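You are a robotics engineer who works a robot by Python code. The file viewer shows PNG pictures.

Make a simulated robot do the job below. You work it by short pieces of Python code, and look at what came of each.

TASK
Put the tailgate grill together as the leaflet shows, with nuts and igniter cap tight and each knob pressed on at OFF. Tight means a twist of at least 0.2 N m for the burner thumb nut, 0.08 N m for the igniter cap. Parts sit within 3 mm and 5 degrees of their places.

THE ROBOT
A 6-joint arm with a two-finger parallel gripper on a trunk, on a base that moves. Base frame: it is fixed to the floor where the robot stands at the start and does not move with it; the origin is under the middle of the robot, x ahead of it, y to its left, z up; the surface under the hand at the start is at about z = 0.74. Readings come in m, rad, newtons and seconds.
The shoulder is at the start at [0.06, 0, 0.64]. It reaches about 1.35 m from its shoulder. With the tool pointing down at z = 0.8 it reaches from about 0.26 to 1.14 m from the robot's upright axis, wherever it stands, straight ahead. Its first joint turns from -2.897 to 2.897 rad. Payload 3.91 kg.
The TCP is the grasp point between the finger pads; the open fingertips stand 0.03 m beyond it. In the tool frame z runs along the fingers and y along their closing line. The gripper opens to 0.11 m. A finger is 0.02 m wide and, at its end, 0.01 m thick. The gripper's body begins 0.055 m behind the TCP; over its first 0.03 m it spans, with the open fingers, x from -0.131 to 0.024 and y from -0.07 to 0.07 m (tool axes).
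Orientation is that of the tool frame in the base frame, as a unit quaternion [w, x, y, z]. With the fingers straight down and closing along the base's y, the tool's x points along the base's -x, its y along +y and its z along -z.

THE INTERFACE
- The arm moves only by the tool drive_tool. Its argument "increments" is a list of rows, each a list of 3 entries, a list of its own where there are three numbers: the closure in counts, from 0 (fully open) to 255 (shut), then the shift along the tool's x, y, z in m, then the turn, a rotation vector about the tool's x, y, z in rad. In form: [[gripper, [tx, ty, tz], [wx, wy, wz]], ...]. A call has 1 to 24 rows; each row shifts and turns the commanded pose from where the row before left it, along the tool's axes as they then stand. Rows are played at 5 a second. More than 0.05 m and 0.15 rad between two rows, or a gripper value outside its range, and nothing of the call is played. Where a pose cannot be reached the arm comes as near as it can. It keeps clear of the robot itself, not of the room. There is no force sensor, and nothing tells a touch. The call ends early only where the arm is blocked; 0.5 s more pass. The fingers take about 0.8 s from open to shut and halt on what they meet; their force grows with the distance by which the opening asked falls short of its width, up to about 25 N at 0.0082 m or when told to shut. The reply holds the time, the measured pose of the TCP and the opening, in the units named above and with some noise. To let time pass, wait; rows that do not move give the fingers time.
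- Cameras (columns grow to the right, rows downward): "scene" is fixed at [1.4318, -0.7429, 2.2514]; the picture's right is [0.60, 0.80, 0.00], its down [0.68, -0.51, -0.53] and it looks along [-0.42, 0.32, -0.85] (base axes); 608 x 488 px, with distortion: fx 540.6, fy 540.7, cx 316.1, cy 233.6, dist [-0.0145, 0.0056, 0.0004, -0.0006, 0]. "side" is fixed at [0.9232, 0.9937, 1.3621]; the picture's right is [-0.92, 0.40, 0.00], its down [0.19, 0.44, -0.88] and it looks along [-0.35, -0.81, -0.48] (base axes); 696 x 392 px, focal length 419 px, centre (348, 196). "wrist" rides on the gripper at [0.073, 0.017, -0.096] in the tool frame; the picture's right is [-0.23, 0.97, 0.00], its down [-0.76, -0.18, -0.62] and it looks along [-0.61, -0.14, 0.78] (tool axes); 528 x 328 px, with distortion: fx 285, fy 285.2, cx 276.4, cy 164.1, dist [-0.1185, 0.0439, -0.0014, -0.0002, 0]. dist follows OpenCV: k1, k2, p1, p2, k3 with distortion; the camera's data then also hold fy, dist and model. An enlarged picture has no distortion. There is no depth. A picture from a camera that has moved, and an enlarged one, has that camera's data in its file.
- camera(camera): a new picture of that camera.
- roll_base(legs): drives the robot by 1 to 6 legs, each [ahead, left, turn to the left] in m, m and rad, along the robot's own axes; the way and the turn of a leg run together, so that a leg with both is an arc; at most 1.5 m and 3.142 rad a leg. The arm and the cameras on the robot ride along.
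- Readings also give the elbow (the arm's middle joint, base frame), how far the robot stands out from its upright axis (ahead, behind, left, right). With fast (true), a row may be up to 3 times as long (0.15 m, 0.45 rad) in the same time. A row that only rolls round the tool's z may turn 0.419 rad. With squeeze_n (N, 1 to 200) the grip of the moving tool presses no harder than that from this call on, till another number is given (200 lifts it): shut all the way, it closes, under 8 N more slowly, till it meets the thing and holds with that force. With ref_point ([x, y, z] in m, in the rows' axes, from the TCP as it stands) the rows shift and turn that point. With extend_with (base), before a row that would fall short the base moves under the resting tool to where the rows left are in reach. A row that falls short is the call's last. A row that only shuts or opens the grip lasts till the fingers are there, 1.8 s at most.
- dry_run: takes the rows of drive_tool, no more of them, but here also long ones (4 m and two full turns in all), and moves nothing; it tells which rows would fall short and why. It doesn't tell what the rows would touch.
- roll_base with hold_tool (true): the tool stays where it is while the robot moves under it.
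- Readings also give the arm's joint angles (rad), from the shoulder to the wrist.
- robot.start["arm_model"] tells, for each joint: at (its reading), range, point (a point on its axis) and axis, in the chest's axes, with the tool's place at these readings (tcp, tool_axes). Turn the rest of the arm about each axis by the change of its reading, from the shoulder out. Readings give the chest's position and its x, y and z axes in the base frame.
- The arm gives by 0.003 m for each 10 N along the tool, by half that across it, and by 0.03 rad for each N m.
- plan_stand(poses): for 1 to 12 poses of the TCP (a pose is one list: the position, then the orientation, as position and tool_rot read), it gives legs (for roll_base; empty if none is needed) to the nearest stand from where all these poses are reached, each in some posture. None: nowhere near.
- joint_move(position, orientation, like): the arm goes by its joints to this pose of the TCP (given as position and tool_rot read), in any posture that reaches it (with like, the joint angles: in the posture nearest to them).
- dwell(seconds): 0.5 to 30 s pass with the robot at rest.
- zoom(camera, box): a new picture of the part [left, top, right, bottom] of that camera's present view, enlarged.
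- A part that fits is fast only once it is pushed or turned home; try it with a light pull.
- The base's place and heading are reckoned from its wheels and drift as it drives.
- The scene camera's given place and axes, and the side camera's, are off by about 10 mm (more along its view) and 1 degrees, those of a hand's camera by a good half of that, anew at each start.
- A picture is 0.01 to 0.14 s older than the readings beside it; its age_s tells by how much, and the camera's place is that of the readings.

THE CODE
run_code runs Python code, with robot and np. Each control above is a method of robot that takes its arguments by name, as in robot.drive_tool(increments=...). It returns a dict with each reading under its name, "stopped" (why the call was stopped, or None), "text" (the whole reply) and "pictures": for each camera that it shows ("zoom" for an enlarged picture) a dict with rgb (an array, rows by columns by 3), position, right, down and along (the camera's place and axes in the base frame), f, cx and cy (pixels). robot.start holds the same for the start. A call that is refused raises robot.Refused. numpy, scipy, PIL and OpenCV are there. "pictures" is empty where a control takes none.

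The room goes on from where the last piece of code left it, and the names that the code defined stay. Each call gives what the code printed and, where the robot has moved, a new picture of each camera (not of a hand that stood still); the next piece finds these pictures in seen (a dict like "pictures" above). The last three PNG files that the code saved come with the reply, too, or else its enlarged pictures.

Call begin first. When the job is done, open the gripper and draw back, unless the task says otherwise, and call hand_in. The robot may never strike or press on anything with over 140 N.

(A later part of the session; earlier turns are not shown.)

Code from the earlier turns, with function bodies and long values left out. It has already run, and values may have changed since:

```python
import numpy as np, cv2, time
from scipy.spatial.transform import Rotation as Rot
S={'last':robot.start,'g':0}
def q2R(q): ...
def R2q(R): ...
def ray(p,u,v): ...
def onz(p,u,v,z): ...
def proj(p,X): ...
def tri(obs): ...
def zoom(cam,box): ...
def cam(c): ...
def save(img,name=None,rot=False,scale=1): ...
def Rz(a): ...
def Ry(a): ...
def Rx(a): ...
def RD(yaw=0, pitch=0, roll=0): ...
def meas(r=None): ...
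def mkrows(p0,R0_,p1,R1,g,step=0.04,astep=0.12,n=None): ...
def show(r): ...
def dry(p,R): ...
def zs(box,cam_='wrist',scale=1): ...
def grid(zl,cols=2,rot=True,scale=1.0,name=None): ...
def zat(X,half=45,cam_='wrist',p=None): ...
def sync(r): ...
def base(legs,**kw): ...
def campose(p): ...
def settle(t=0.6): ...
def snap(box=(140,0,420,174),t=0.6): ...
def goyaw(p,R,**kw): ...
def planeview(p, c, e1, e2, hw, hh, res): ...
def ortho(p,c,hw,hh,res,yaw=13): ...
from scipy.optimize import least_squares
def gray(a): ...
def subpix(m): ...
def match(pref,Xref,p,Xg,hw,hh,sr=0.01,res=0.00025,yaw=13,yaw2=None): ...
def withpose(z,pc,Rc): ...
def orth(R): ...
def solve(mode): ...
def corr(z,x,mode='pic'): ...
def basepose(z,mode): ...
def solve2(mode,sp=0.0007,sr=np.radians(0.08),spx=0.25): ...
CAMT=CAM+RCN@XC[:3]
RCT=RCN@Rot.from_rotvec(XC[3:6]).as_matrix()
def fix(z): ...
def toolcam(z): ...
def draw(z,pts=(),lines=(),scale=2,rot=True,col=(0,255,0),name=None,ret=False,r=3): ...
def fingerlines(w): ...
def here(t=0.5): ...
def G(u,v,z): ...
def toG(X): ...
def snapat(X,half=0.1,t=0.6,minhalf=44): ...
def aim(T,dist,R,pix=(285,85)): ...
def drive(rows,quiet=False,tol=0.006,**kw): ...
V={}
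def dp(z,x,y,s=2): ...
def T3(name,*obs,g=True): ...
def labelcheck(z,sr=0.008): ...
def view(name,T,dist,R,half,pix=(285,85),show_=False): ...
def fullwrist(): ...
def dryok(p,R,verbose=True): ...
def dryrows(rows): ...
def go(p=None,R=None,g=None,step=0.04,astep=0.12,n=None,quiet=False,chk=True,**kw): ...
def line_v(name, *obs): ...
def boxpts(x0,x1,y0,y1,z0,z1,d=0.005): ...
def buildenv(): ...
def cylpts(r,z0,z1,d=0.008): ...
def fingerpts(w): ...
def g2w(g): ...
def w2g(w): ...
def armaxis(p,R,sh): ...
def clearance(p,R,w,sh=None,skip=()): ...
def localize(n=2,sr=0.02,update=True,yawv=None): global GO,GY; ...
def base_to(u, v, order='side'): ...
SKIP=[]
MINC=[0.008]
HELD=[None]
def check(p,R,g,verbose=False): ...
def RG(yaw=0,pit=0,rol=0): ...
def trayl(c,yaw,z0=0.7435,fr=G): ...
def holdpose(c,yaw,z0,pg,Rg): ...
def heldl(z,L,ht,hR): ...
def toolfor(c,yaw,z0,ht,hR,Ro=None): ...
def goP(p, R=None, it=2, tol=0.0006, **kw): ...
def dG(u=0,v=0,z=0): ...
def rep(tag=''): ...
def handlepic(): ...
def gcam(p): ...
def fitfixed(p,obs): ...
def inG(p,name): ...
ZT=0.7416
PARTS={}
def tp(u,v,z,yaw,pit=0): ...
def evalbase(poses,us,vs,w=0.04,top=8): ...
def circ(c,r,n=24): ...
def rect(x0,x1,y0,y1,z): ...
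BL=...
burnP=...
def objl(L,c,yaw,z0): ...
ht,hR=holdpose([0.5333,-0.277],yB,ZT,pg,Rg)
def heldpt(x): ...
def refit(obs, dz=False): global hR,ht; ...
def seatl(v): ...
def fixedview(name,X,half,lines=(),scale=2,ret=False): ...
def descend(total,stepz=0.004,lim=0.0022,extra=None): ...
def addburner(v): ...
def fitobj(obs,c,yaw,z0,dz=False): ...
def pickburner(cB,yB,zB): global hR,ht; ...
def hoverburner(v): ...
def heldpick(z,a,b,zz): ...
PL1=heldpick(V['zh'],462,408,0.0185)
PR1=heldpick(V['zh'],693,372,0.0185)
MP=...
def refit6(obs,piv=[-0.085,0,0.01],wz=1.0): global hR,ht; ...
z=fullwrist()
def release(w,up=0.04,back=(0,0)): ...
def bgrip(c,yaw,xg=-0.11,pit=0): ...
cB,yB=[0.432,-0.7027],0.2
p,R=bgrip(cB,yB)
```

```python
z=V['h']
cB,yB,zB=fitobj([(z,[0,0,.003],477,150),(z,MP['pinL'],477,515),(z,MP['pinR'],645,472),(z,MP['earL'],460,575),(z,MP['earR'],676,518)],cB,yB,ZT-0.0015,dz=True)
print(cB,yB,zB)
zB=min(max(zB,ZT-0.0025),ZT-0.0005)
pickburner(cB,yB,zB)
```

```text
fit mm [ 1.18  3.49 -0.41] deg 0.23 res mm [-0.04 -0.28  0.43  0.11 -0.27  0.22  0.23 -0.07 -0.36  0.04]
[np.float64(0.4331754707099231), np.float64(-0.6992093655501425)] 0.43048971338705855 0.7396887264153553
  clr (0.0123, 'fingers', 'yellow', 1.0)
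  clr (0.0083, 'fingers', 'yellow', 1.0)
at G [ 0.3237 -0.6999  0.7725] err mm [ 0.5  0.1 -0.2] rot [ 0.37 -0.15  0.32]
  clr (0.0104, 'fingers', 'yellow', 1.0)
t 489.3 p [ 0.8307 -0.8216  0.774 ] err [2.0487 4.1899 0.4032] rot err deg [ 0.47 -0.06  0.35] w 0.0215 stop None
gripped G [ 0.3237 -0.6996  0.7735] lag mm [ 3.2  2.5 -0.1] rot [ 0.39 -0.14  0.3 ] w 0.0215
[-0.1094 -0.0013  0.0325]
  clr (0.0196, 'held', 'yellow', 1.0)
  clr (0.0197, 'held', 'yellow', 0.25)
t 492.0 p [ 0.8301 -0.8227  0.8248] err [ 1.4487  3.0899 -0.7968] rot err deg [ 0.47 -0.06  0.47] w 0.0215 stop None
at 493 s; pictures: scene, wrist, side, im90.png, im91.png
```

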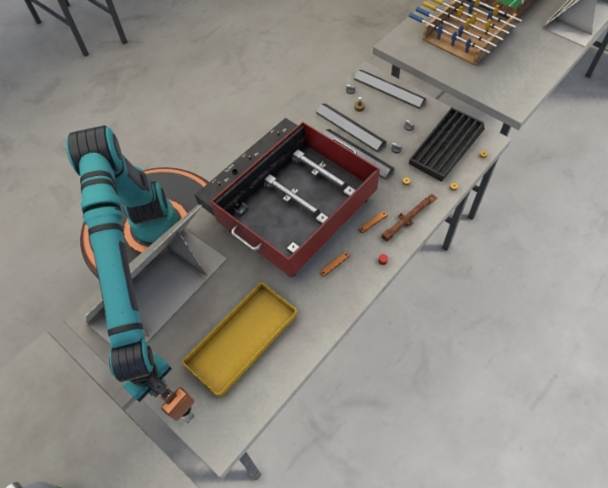

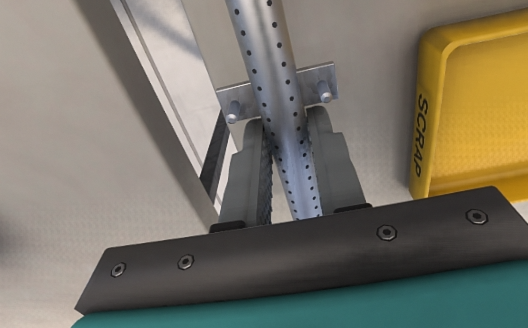

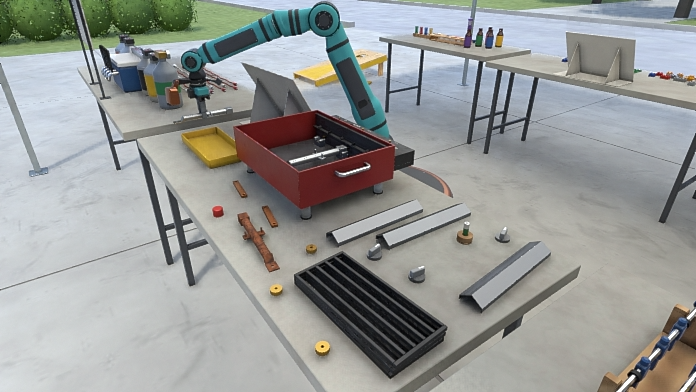

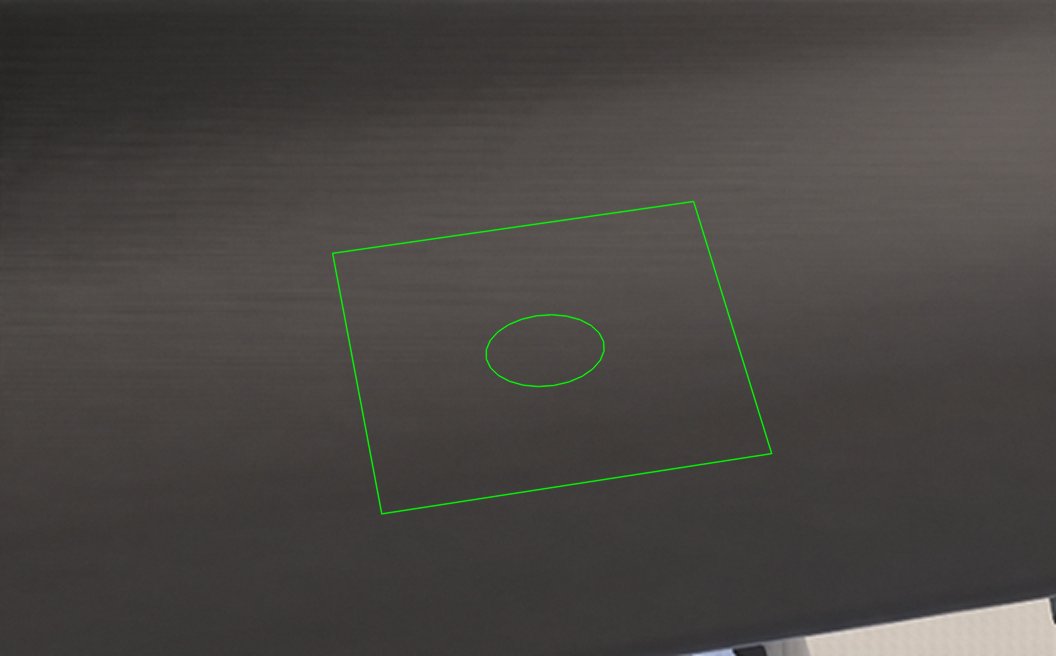

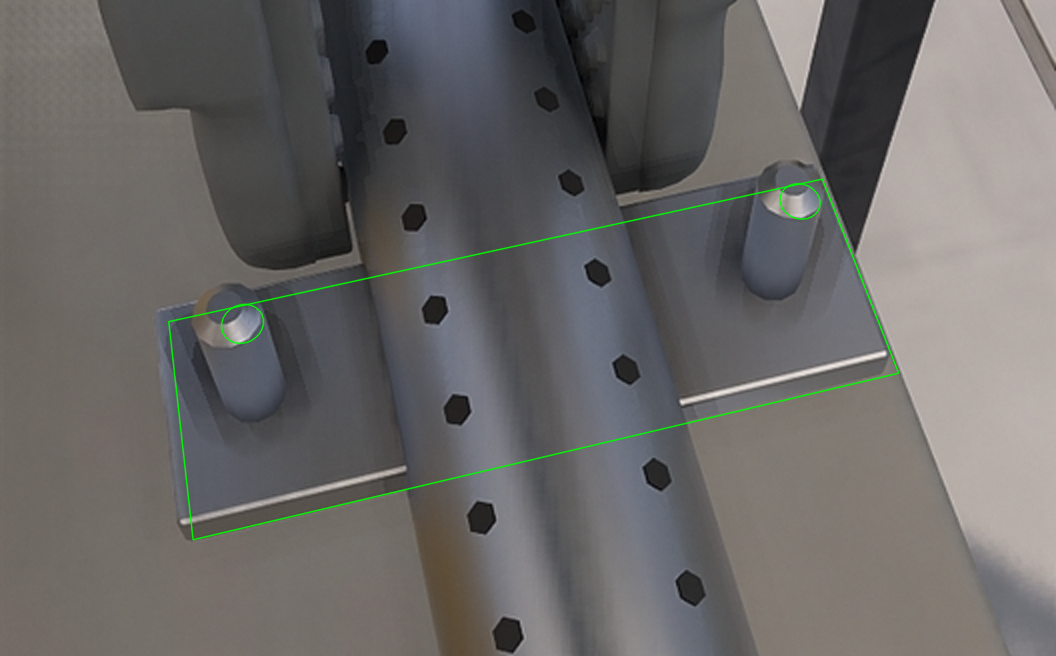

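```python
refit([(V['zp'],MP['pinL'],224,305),(V['zp'],MP['pinR'],792,179),(V['zp'],MP['earL'],181,521),(V['zp'],MP['earR'],887,353)])
HELD[0]=ht+burnP@hR.T
print(heldpick(V['zp'],376,51,.0185),heldpick(V['zp'],524,21,.0185),heldpick(V['zp'],508,634,.0185),heldpick(V['zp'],690,588,.0185))
hoverburner(-0.14)
V['zh']=snapat(heldpt([-0.055,0,.018]),0.03,t=0); draw(V['zh'],lines=heldl(V['zh'],[[np.array([x,s*0.0065,0.0185]) for x in (-0.0288,-0.15)] for s in (1,-1)],ht,hR))
V['zp']=snapat(heldpt([-.135,0,.015]),0.04,t=0); draw(V['zp'],lines=heldl(V['zp'],BL,ht,hR))
```

```text
refit mm [ 1.57  1.51 -0.  ] deg 0.39 res mm [-0.15 -0.07  0.02 -0.07  0.21  0.04 -0.08  0.11]
[-0.1113  0.0065  0.0185] [-0.1113 -0.0064  0.0185] [-0.1599  0.0065  0.0185] [-0.16   -0.0063  0.0185]
  clr (0.0163, 'held', 'ledges', 0.83)
  clr (0.0054, 'held', 'ledges', 1.0)
at G [ 0.2024 -0.141   0.8659] err mm [ 1.2 -0.5  0.7] rot [-0.21 -0.09  0.42]
at 506 s; pictures: scene, wrist, side, im92.png, im93.png, im94.png
```

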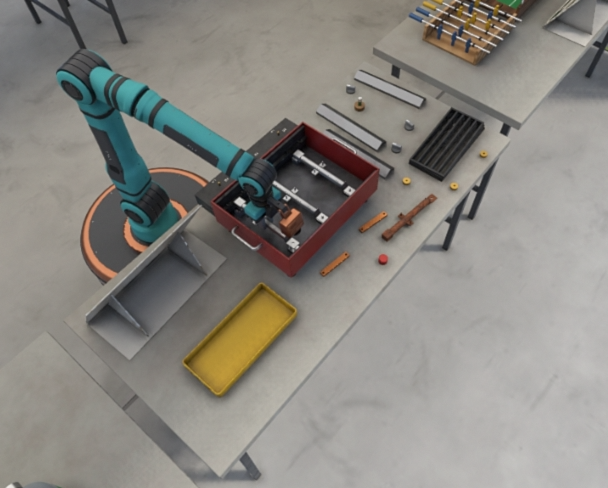

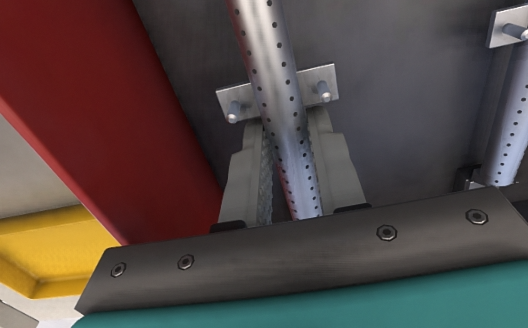

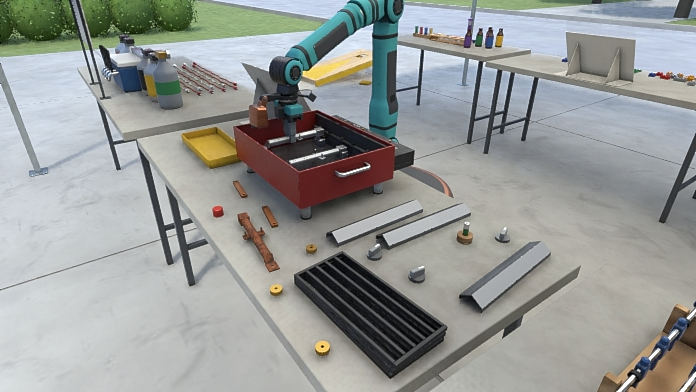

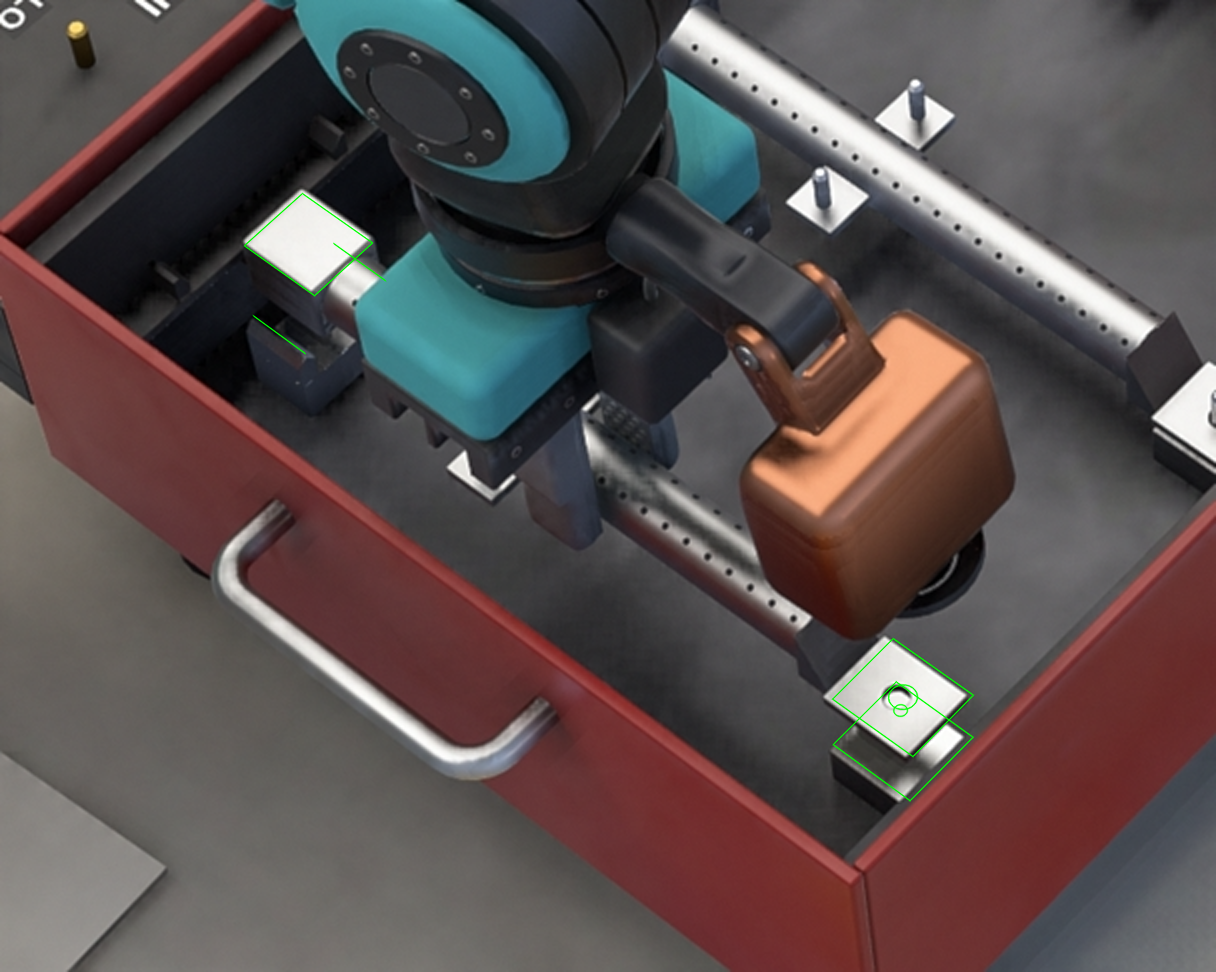

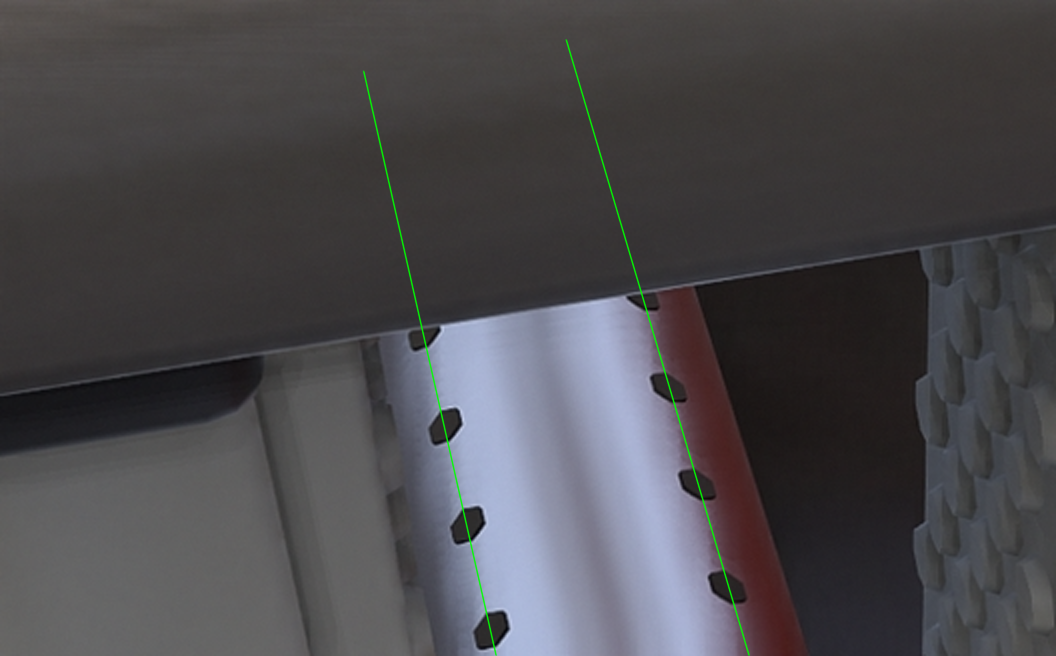

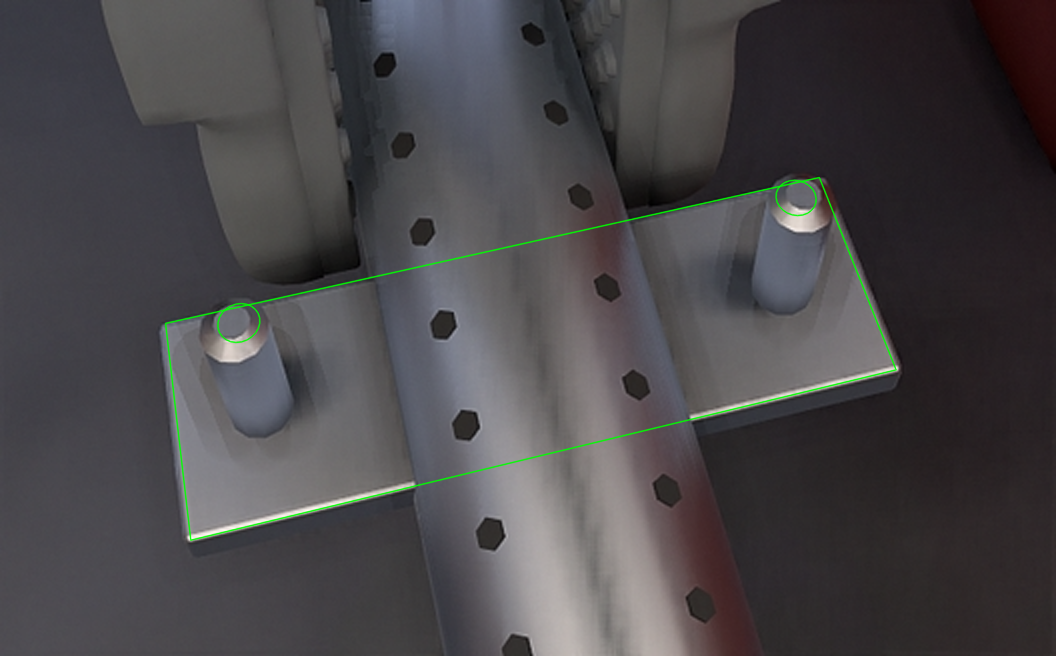

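```python
go(S['p']+dG(-0.0003,0.0005,0),Rz(-0.35)@S['R'],quiet=True,chk=False)
rep()
descend(0.0245,0.0035)
_=fixedview('scene',[0.2,-0.14,0.83],55)
_=fixedview('side',[0.2,-0.14,0.83],55)
```

```text
G [ 0.2018 -0.1406  0.8658] lag mm [0.9 1.8 0.5] rot [-0.22  0.01  0.13] w 0.0215
  obj [ 0.3128 -0.1402  0.8303] lag [0.7 2.3 0.8] rot [-0.21 -0.04  0.17]
  obj [ 0.3129 -0.1401  0.8276] lag [0.8 2.6 1.5] rot [-0.2  -0.09  0.11]
  obj [ 0.3135 -0.1404  0.8237] lag [1.5 2.2 1.1] rot [-0.22 -0.03  0.2 ]
  obj [ 0.3131 -0.1405  0.8201] lag [1.  2.1 1. ] rot [-0.23 -0.07  0.18]
  obj [ 0.3122 -0.1395  0.8161] lag [0.2 2.6 0.9] rot [-0.27  0.14  0.42]
  obj [ 0.3129 -0.1412  0.8131] lag [0.8 1.4 1. ] rot [-0.24 -0.04  0.12]
  obj [ 0.3127 -0.1392  0.8107] lag [0.6 3.  2.3] rot [-0.15  0.01  0.35]
at 516 s; pictures: scene, wrist, side, im95.png, im96.png
```

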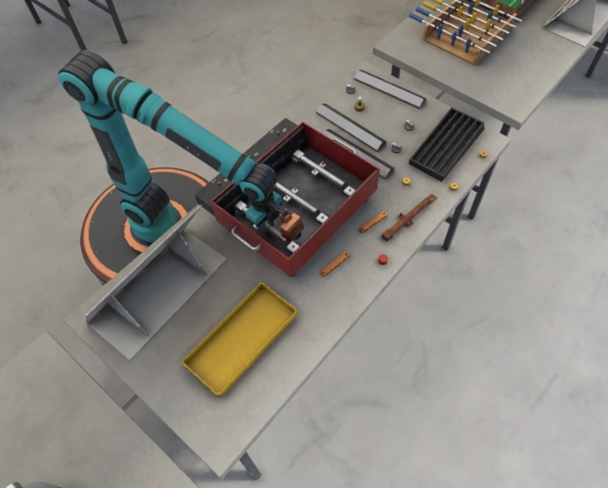

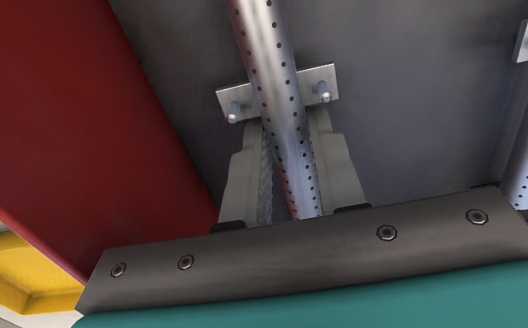

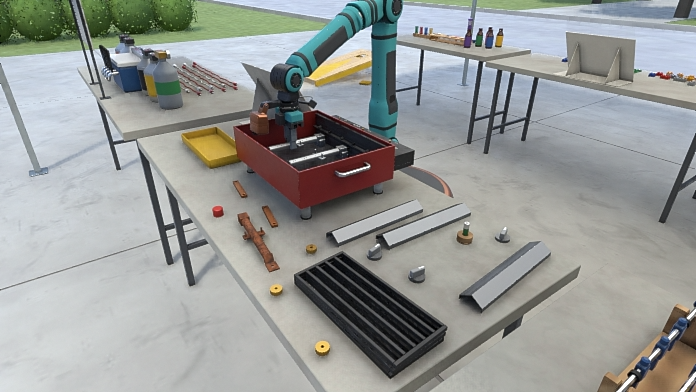

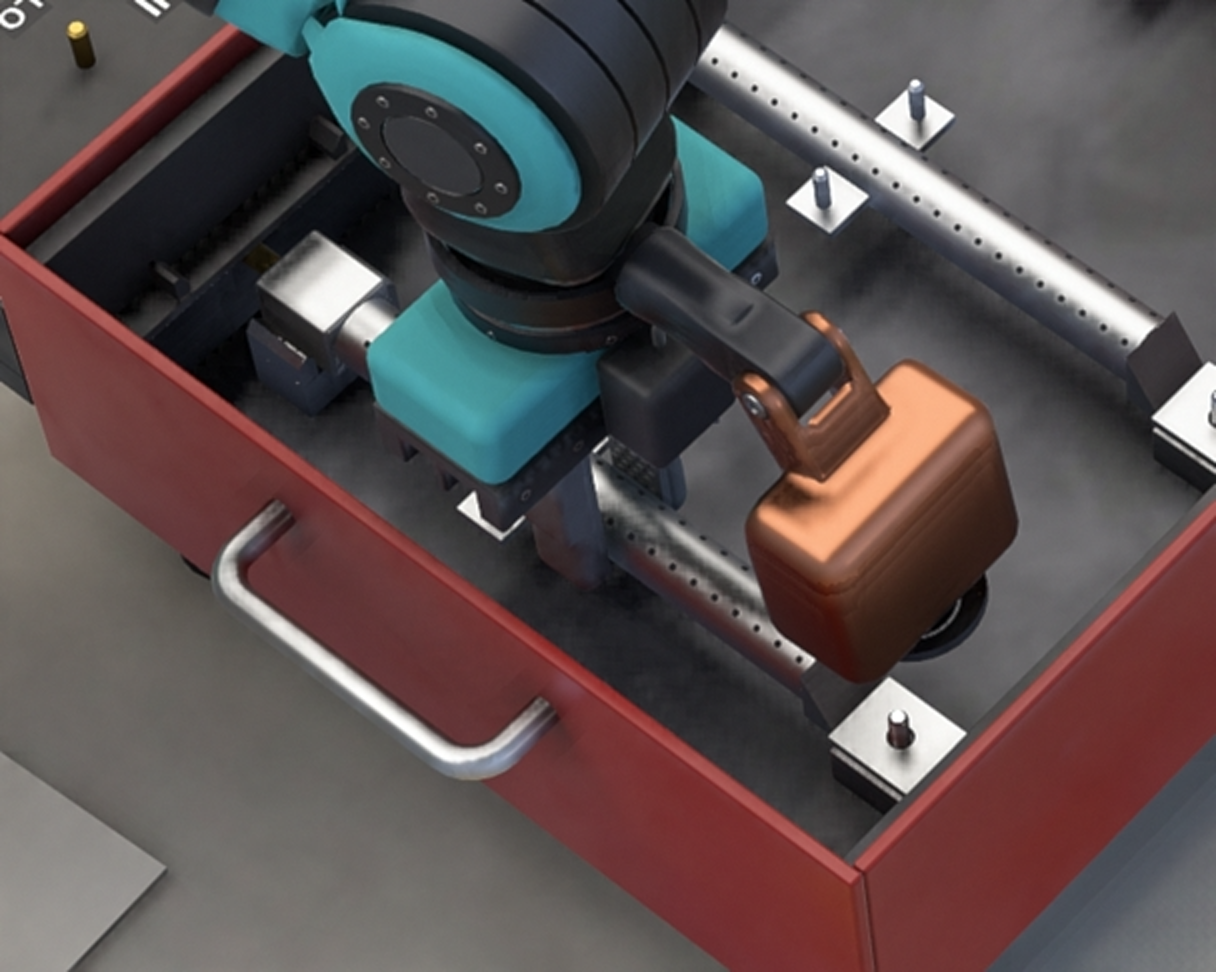

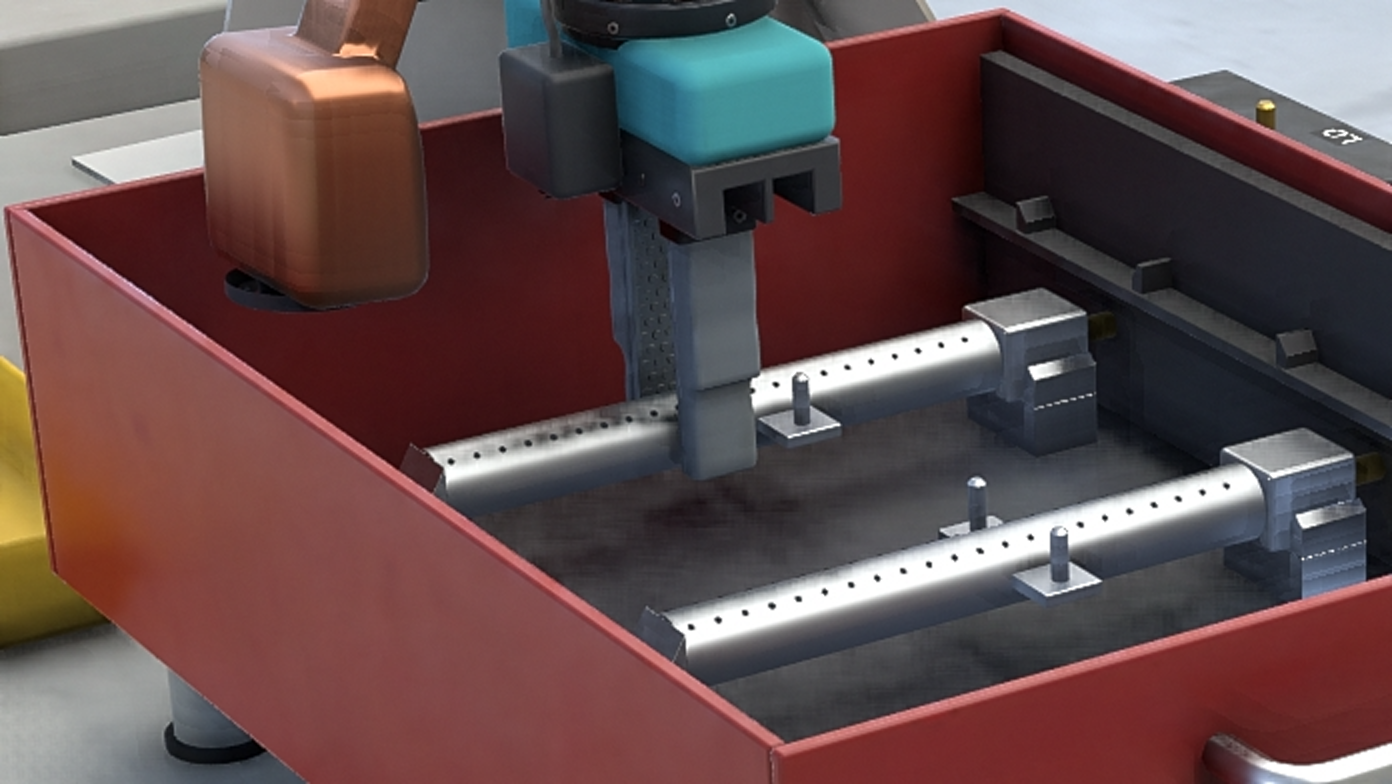

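```python
go(S['p']+dG(0,-0.0005,0.0015),quiet=True,chk=False)
release(0.04); go(S['p']+dG(0,0.02,0.13),quiet=True); addburner(-0.14)
MINC[0]=0.006; SKIP[:]=[]
poses=[tp(*PARTS[k][:2],0.745,0) for k in ('nut1','nut2','nut3','cap','strip1','strip2','knob1','knob2','knob3','batt','grate','tent1','tent2','tent3')]
poses+=[tp(0.312,v,0.817,0) for v in (-0.14,0,0.14)]+[tp(0,v,0.87,0) for v in (-0.14,0,0.14)]
evalbase(poses,[-0.28,-0.32,-0.36,-0.4],[0.2,0.3,0.4,0.5],top=12)
```

```text
((0.032, 'wrist', 'walls', 5), -0.28, 0.4, np.float64(0.959), np.float64(0.461))
((0.032, 'wrist', 'walls', 5), -0.32, 0.4, np.float64(0.994), np.float64(0.484))
((0.032, 'wrist', 'walls', 5), -0.36, 0.4, np.float64(1.028), np.float64(0.51))
((0.032, 'wrist', 'walls', 5), -0.32, 0.5, np.float64(1.035), np.float64(0.458))
((0.032, 'wrist', 'walls', 5), -0.36, 0.2, np.float64(1.06), np.float64(0.591))
((0.032, 'wrist', 'walls', 5), -0.36, 0.5, np.float64(1.069), np.float64(0.486))
((0.0279, 'upper', 'panel', 3), -0.36, 0.3, np.float64(1.025), np.float64(0.552))
((0.0254, 'upper', 'panel', 1), -0.32, 0.2, np.float64(1.025), np.float64(0.568))
((0.0251, 'upper', 'panel', 3), -0.4, 0.3, np.float64(1.061), np.float64(0.577))
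((0.0242, 'upper', 'panel', 3), -0.32, 0.3, np.float64(0.989), np.float64(0.528))
((0.0208, 'upper', 'table', 3), -0.28, 0.5, np.float64(1.002), np.float64(0.433))
((0.0198, 'upper', 'panel', 3), -0.4, 0.4, np.float64(1.063), np.float64(0.537))
at 520 s; pictures: scene, wrist, side
```

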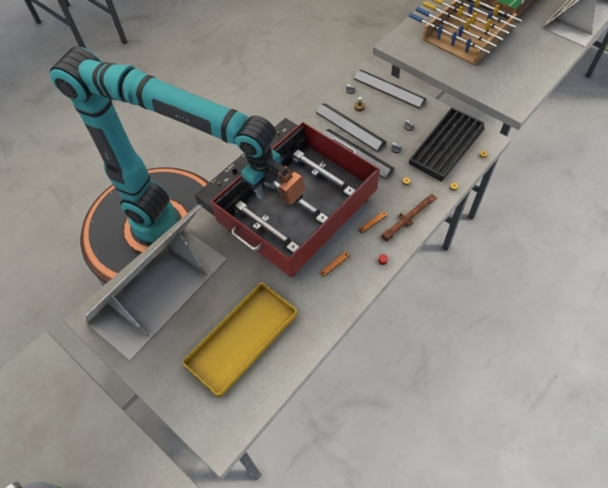

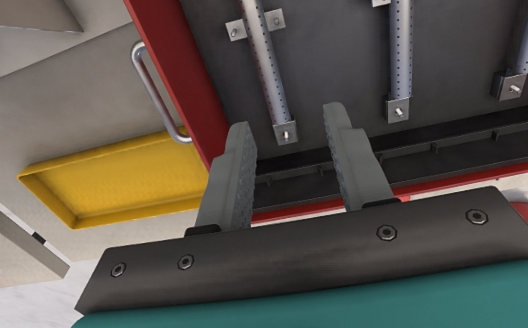

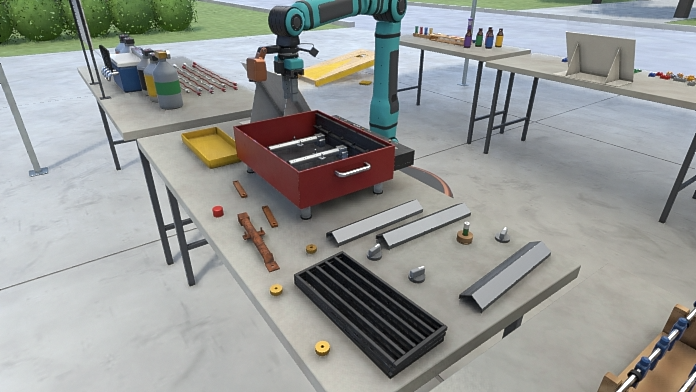

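```python
go(G(0.2,-0.15,1.15),RG(0,0),g=0)
base_to(-0.31,0.38)
S['p'],S['R']=here()
go(G(0.15,0.1,1.1),RG(0,0))
localize(3)
print(toG(S['last']['chest position']))
go(G(0.25,0.0,1.05),RG(0,0))
view('w1',G(0.30,0,0.82),0.27,RG(90,0),0.05,pix=(285,120),show_=True)
view('w2',G(0.30,0,0.82),0.27,RG(-90,0),0.05,pix=(285,120),show_=True)
```

```text
t 521.8 p [ 0.5796 -0.3169  1.1519] err [0.6737 2.063  1.9   ] rot err deg [0.23 0.03 0.33] w 0.1098 stop None
clock: 525.6
position: [0.4273, 0.3111, 1.1502]
tool_rot: [0.0, -0.127, 0.992, 0.003]
gripper_width: 0.1098
joint angles: [-0.464, -0.093, 0.0, 1.52, 0.003, 1.709, 0.232]
elbow: [-0.0474, 0.061, 1.2361]
robot x, y, heading: [-0.0984, 0.0644, 0.021]
stands out: [0.671, 0.305, 0.309, 0.305]
chest position: [-0.0391, 0.0649, 0.6394]
chest axes: [[0.9998, 0.0212, -0.0024], [-0.0212, 0.9998, -0.0007], [0.0024, 0.0008, 1.0]]
t 529.4 p [ 0.4707 -0.087   1.0994] err [ 0.4566  1.3377 -0.6   ] rot err deg [0.11 0.01 0.1 ] w 0.1098 stop None
n 7 shift in G mm [ 4.68 -1.28  0.  ] yaw 14.42 scale 0.999
n 7 shift in G mm [ 4.81 -0.42  0.  ] yaw 14.36 scale 1.0013
n 7 shift in G mm [ 4.97 -0.88  0.  ] yaw 14.44 scale 0.9972
GO [ 0.3532 -0.2212  0.    ] GY 14.404590158292185
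[-0.3099  0.3723  0.639 ]
t 538.5 p [ 0.5952 -0.1563  1.0497] err [-0.1068  2.7506 -0.3   ] rot err deg [-0.01  0.11 -0.15] w 0.1098 stop None
would fall short: row 7, 8, 9, 10, 11, 12, 13, 14, 15, 16, 17, 18, 19, 20, 21, 22, 23, 24 (row 7: joint 6 at its end (1 is at the shoulder); short by 0.0 m and 0.052 rad; another posture of the arm reaches the last pose; with extend_with the robot looks for a place from which the rows are in reach)
Traceback (most recent call last):
  File "code77", line 10, in <module>
    view('w2',G(0.30,0,0.82),0.27,RG(-90,0),0.05,pix=(285,120),show_=True)
    ~~~~^^^^^^^^^^^^^^^^^^^^^^^^^^^^^^^^^^^^^^^^^^^^^^^^^^^^^^^^^^^^^^^^^^
  File "code28", line 3, in view
    p=aim(T,dist,R,pix); go(p,R,quiet=True); V[name]=snapat(T,half); V[name+'w']=fullwrist()
                         ~~^^^^^^^^^^^^^^^^
  File "code29", line 17, in go
    if not dryrows(rows if len(rows)<=24 else mkrows(S['p'],S['R'],p,R,g,n=24)): raise RuntimeError('not in reach')
                                                                                 ^^^^^^^^^^^^^^^^^^^^^^^^^^^^^^^^^^
RuntimeError: not in reach
at 542 s; pictures: scene, wrist, side, im97.png
```

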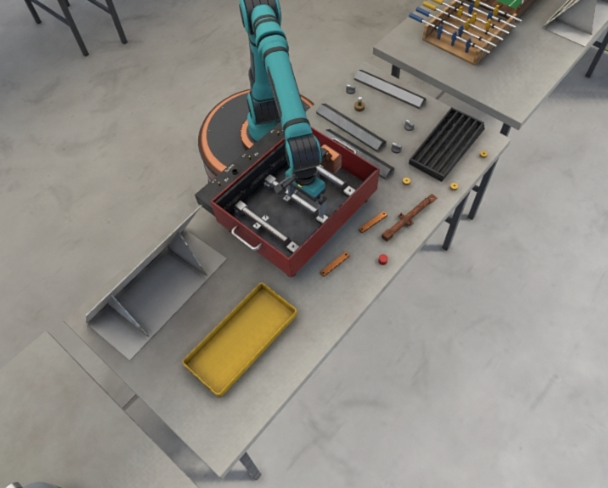

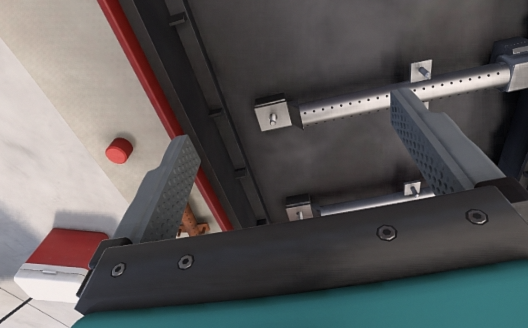

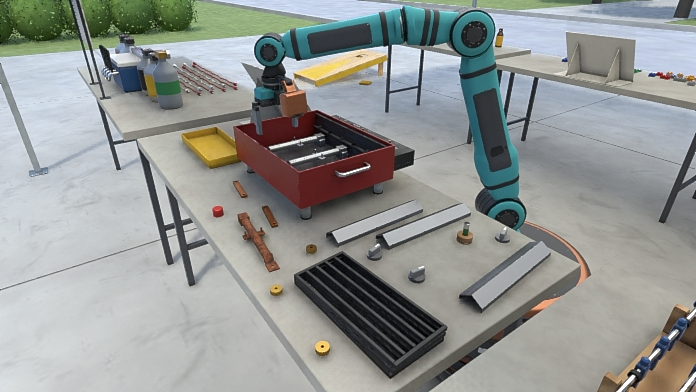

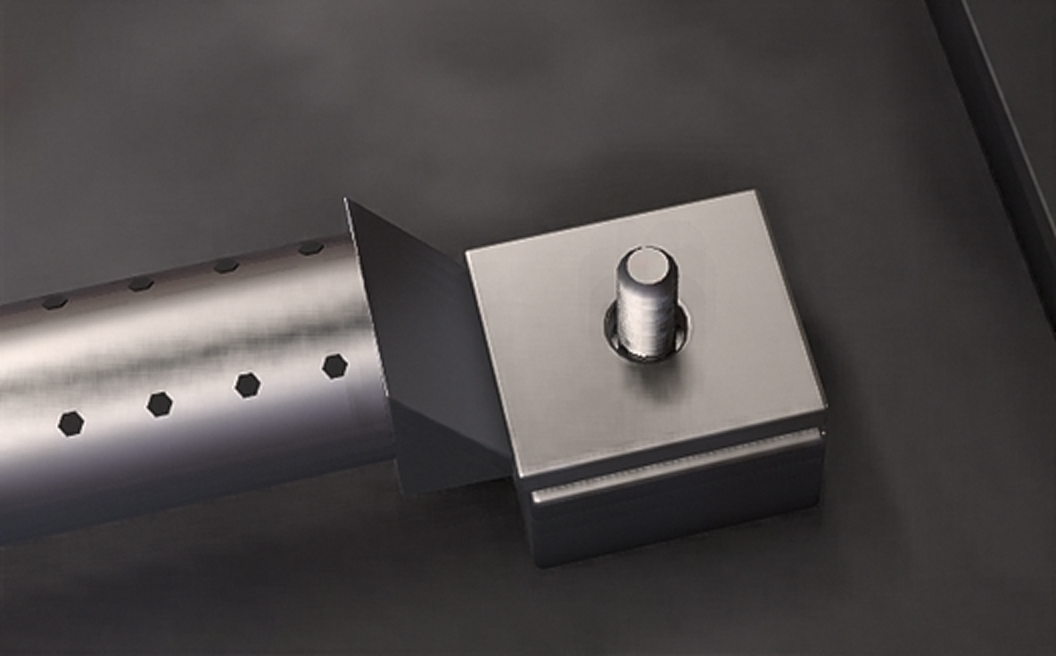

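```python
go(G(0.28,0,1.03),RG(0,0),quiet=True)
view('w2',G(0.30,0,0.82),0.27,RG(-90,0),0.05,pix=(285,120),show_=True)
go(G(0.38,0.3,1.03),RG(-45,0),quiet=True)
view('n1',G(0.413,0.339,0.75),0.28,RG(-90,0),0.035,pix=(285,120),show_=True)
go(G(0.38,0.3,0.98),RG(0,0),quiet=True)
view('n2',G(0.413,0.339,0.75),0.28,RG(60,0),0.035,pix=(285,120),show_=True)
```

```text
at 561 s; pictures: scene, wrist, side, im98.png, im99.png, im100.png
```

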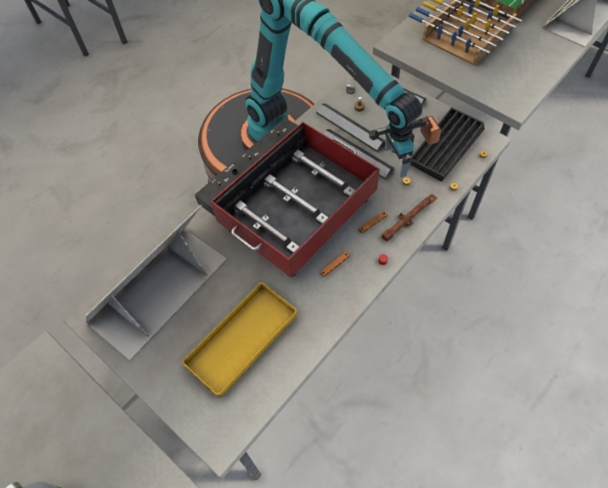

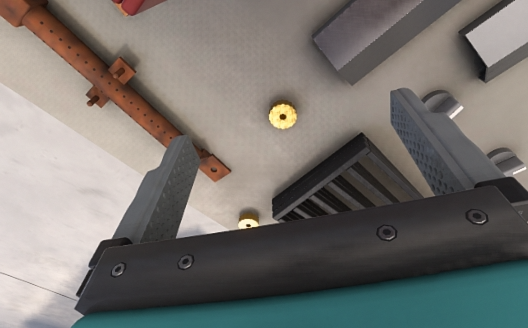

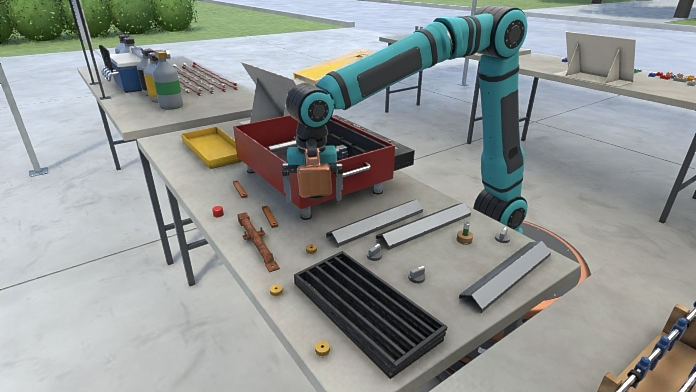

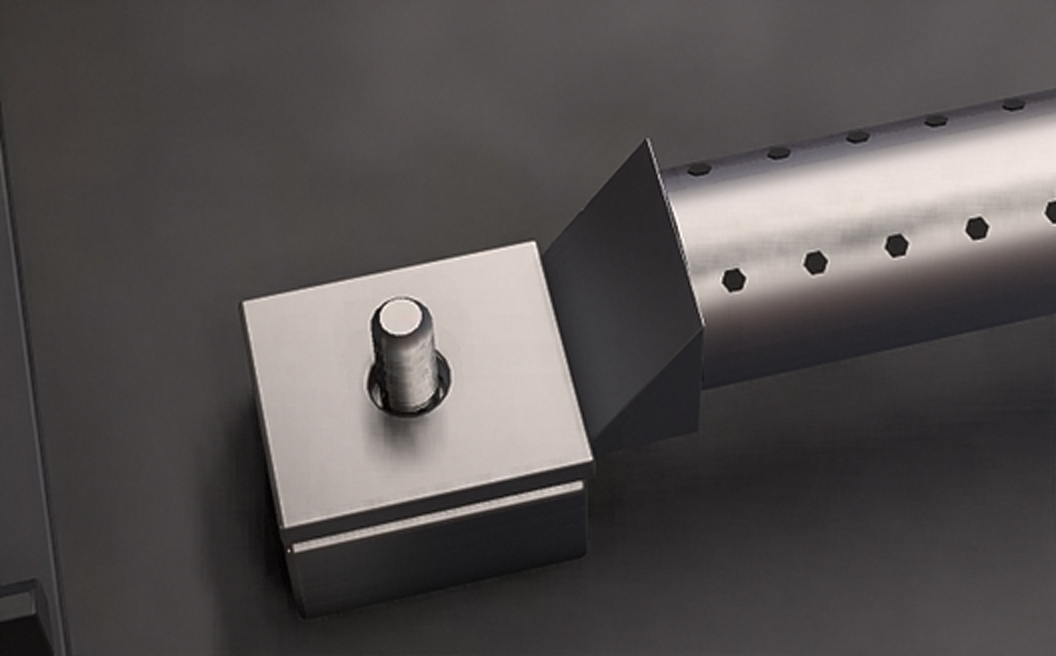

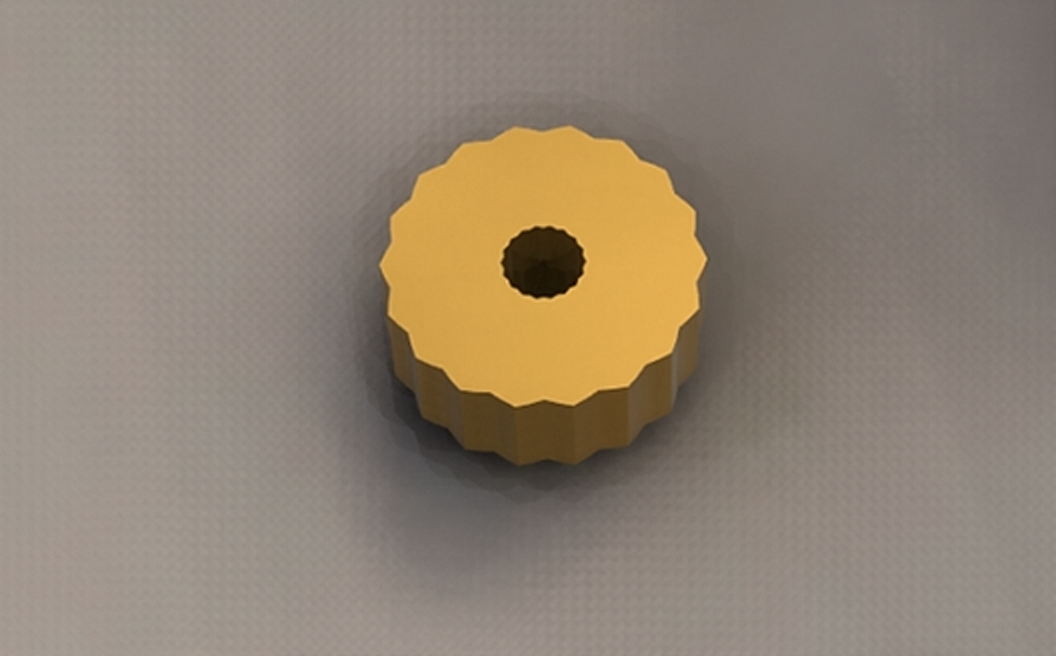

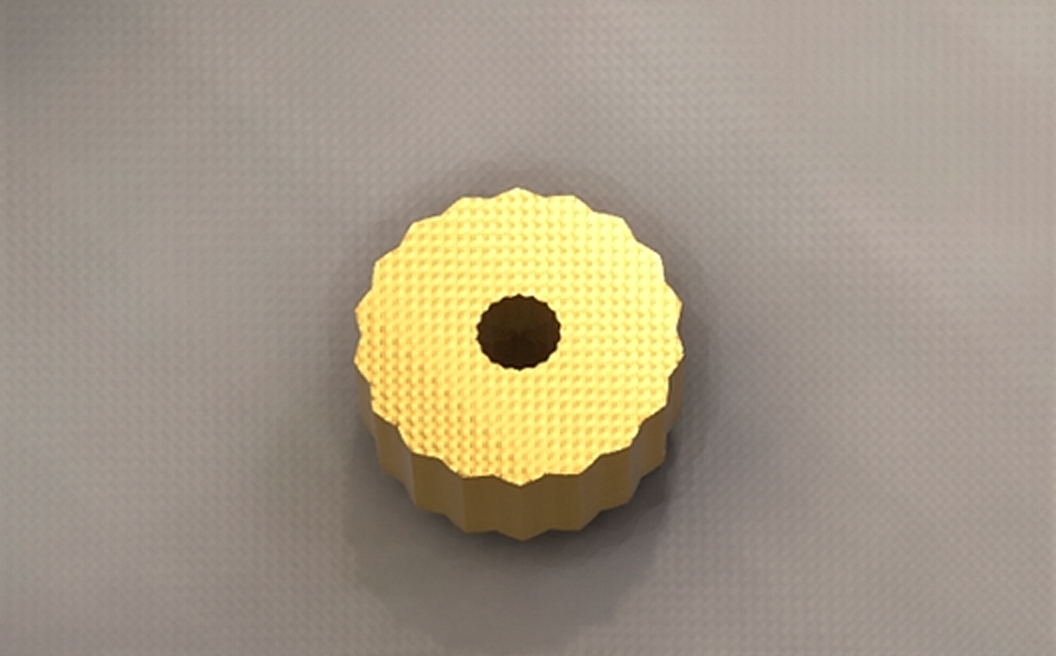

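```python
T3('stud',('w1',648,266),('w2',401,316))
T3('wedge +v',('w1',345,197),('w2',704,327))
T3('wedge -v',('w1',388,397),('w2',647,138))
T3('tab ++',('w1',755,190),('w2',283,528))
T3('tab -+',('w1',467,252),('w2',593,461))
T3('tab +-',('w1',826,407),('w2',242,302))
T3('tab --',('w1',519,476),('w2',536,241))
N1=T3('nut',('n1',543,262),('n2',518,332))
z=V['n1']
a=onz(*dp(z,380,265),N1[2]); b=onz(*dp(z,707,259),N1[2]); print('dia',np.linalg.norm(a-b))
a=onz(*dp(z,501,262),N1[2]); b=onz(*dp(z,586,262),N1[2]); print('hole',np.linalg.norm(a-b))
a=onz(*dp(z,516,407),N1[2]); o,d=ray(*dp(z,520,465)); t=((a-o)[:2]@d[:2])/(d[:2]@d[:2]); print('bottom z',(o+t*d)[2])
a=onz(*dp(V['w1'],616,290),0.823); b=onz(*dp(V['w1'],679,290),0.823); print('stud dia',np.linalg.norm(a-b))
```

```text
stud [ 0.3118 -0.0007  0.8269] res mm [0.1 0.1]
wedge +v [0.2852 0.0102 0.8324] res mm [0.1 0.1]
wedge -v [ 0.2852 -0.0112  0.8323] res mm [0.1 0.1]
tab ++ [0.3264 0.0121 0.8147] res mm [0.1 0.1]
tab -+ [0.2963 0.0122 0.8145] res mm [0.2 0.2]
tab +- [ 0.3264 -0.0131  0.8147] res mm [0.2 0.2]
tab -- [ 0.2962 -0.0131  0.8147] res mm [0.1 0.1]
nut [0.4103 0.3355 0.7552] res mm [0.5 0.5]
dia 0.02660024344939778
hole 0.006915519296908378
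bottom z 0.7454221093814144
stud dia 0.006037074384433281
at 561 s; pictures: none, as the robot has not moved
```

```python
go(G(0.3,0.25,1.05),RG(0,0),quiet=True)
save(zoom('side',[262,228,378,293]),scale=1.8)
save(zoom('side',[262,300,378,365]),scale=1.8)
save(zoom('side',[420,205,536,270]),scale=1.8)
```

```text
at 564 s; pictures: scene, wrist, side, im101.png, im102.png, im103.png
```

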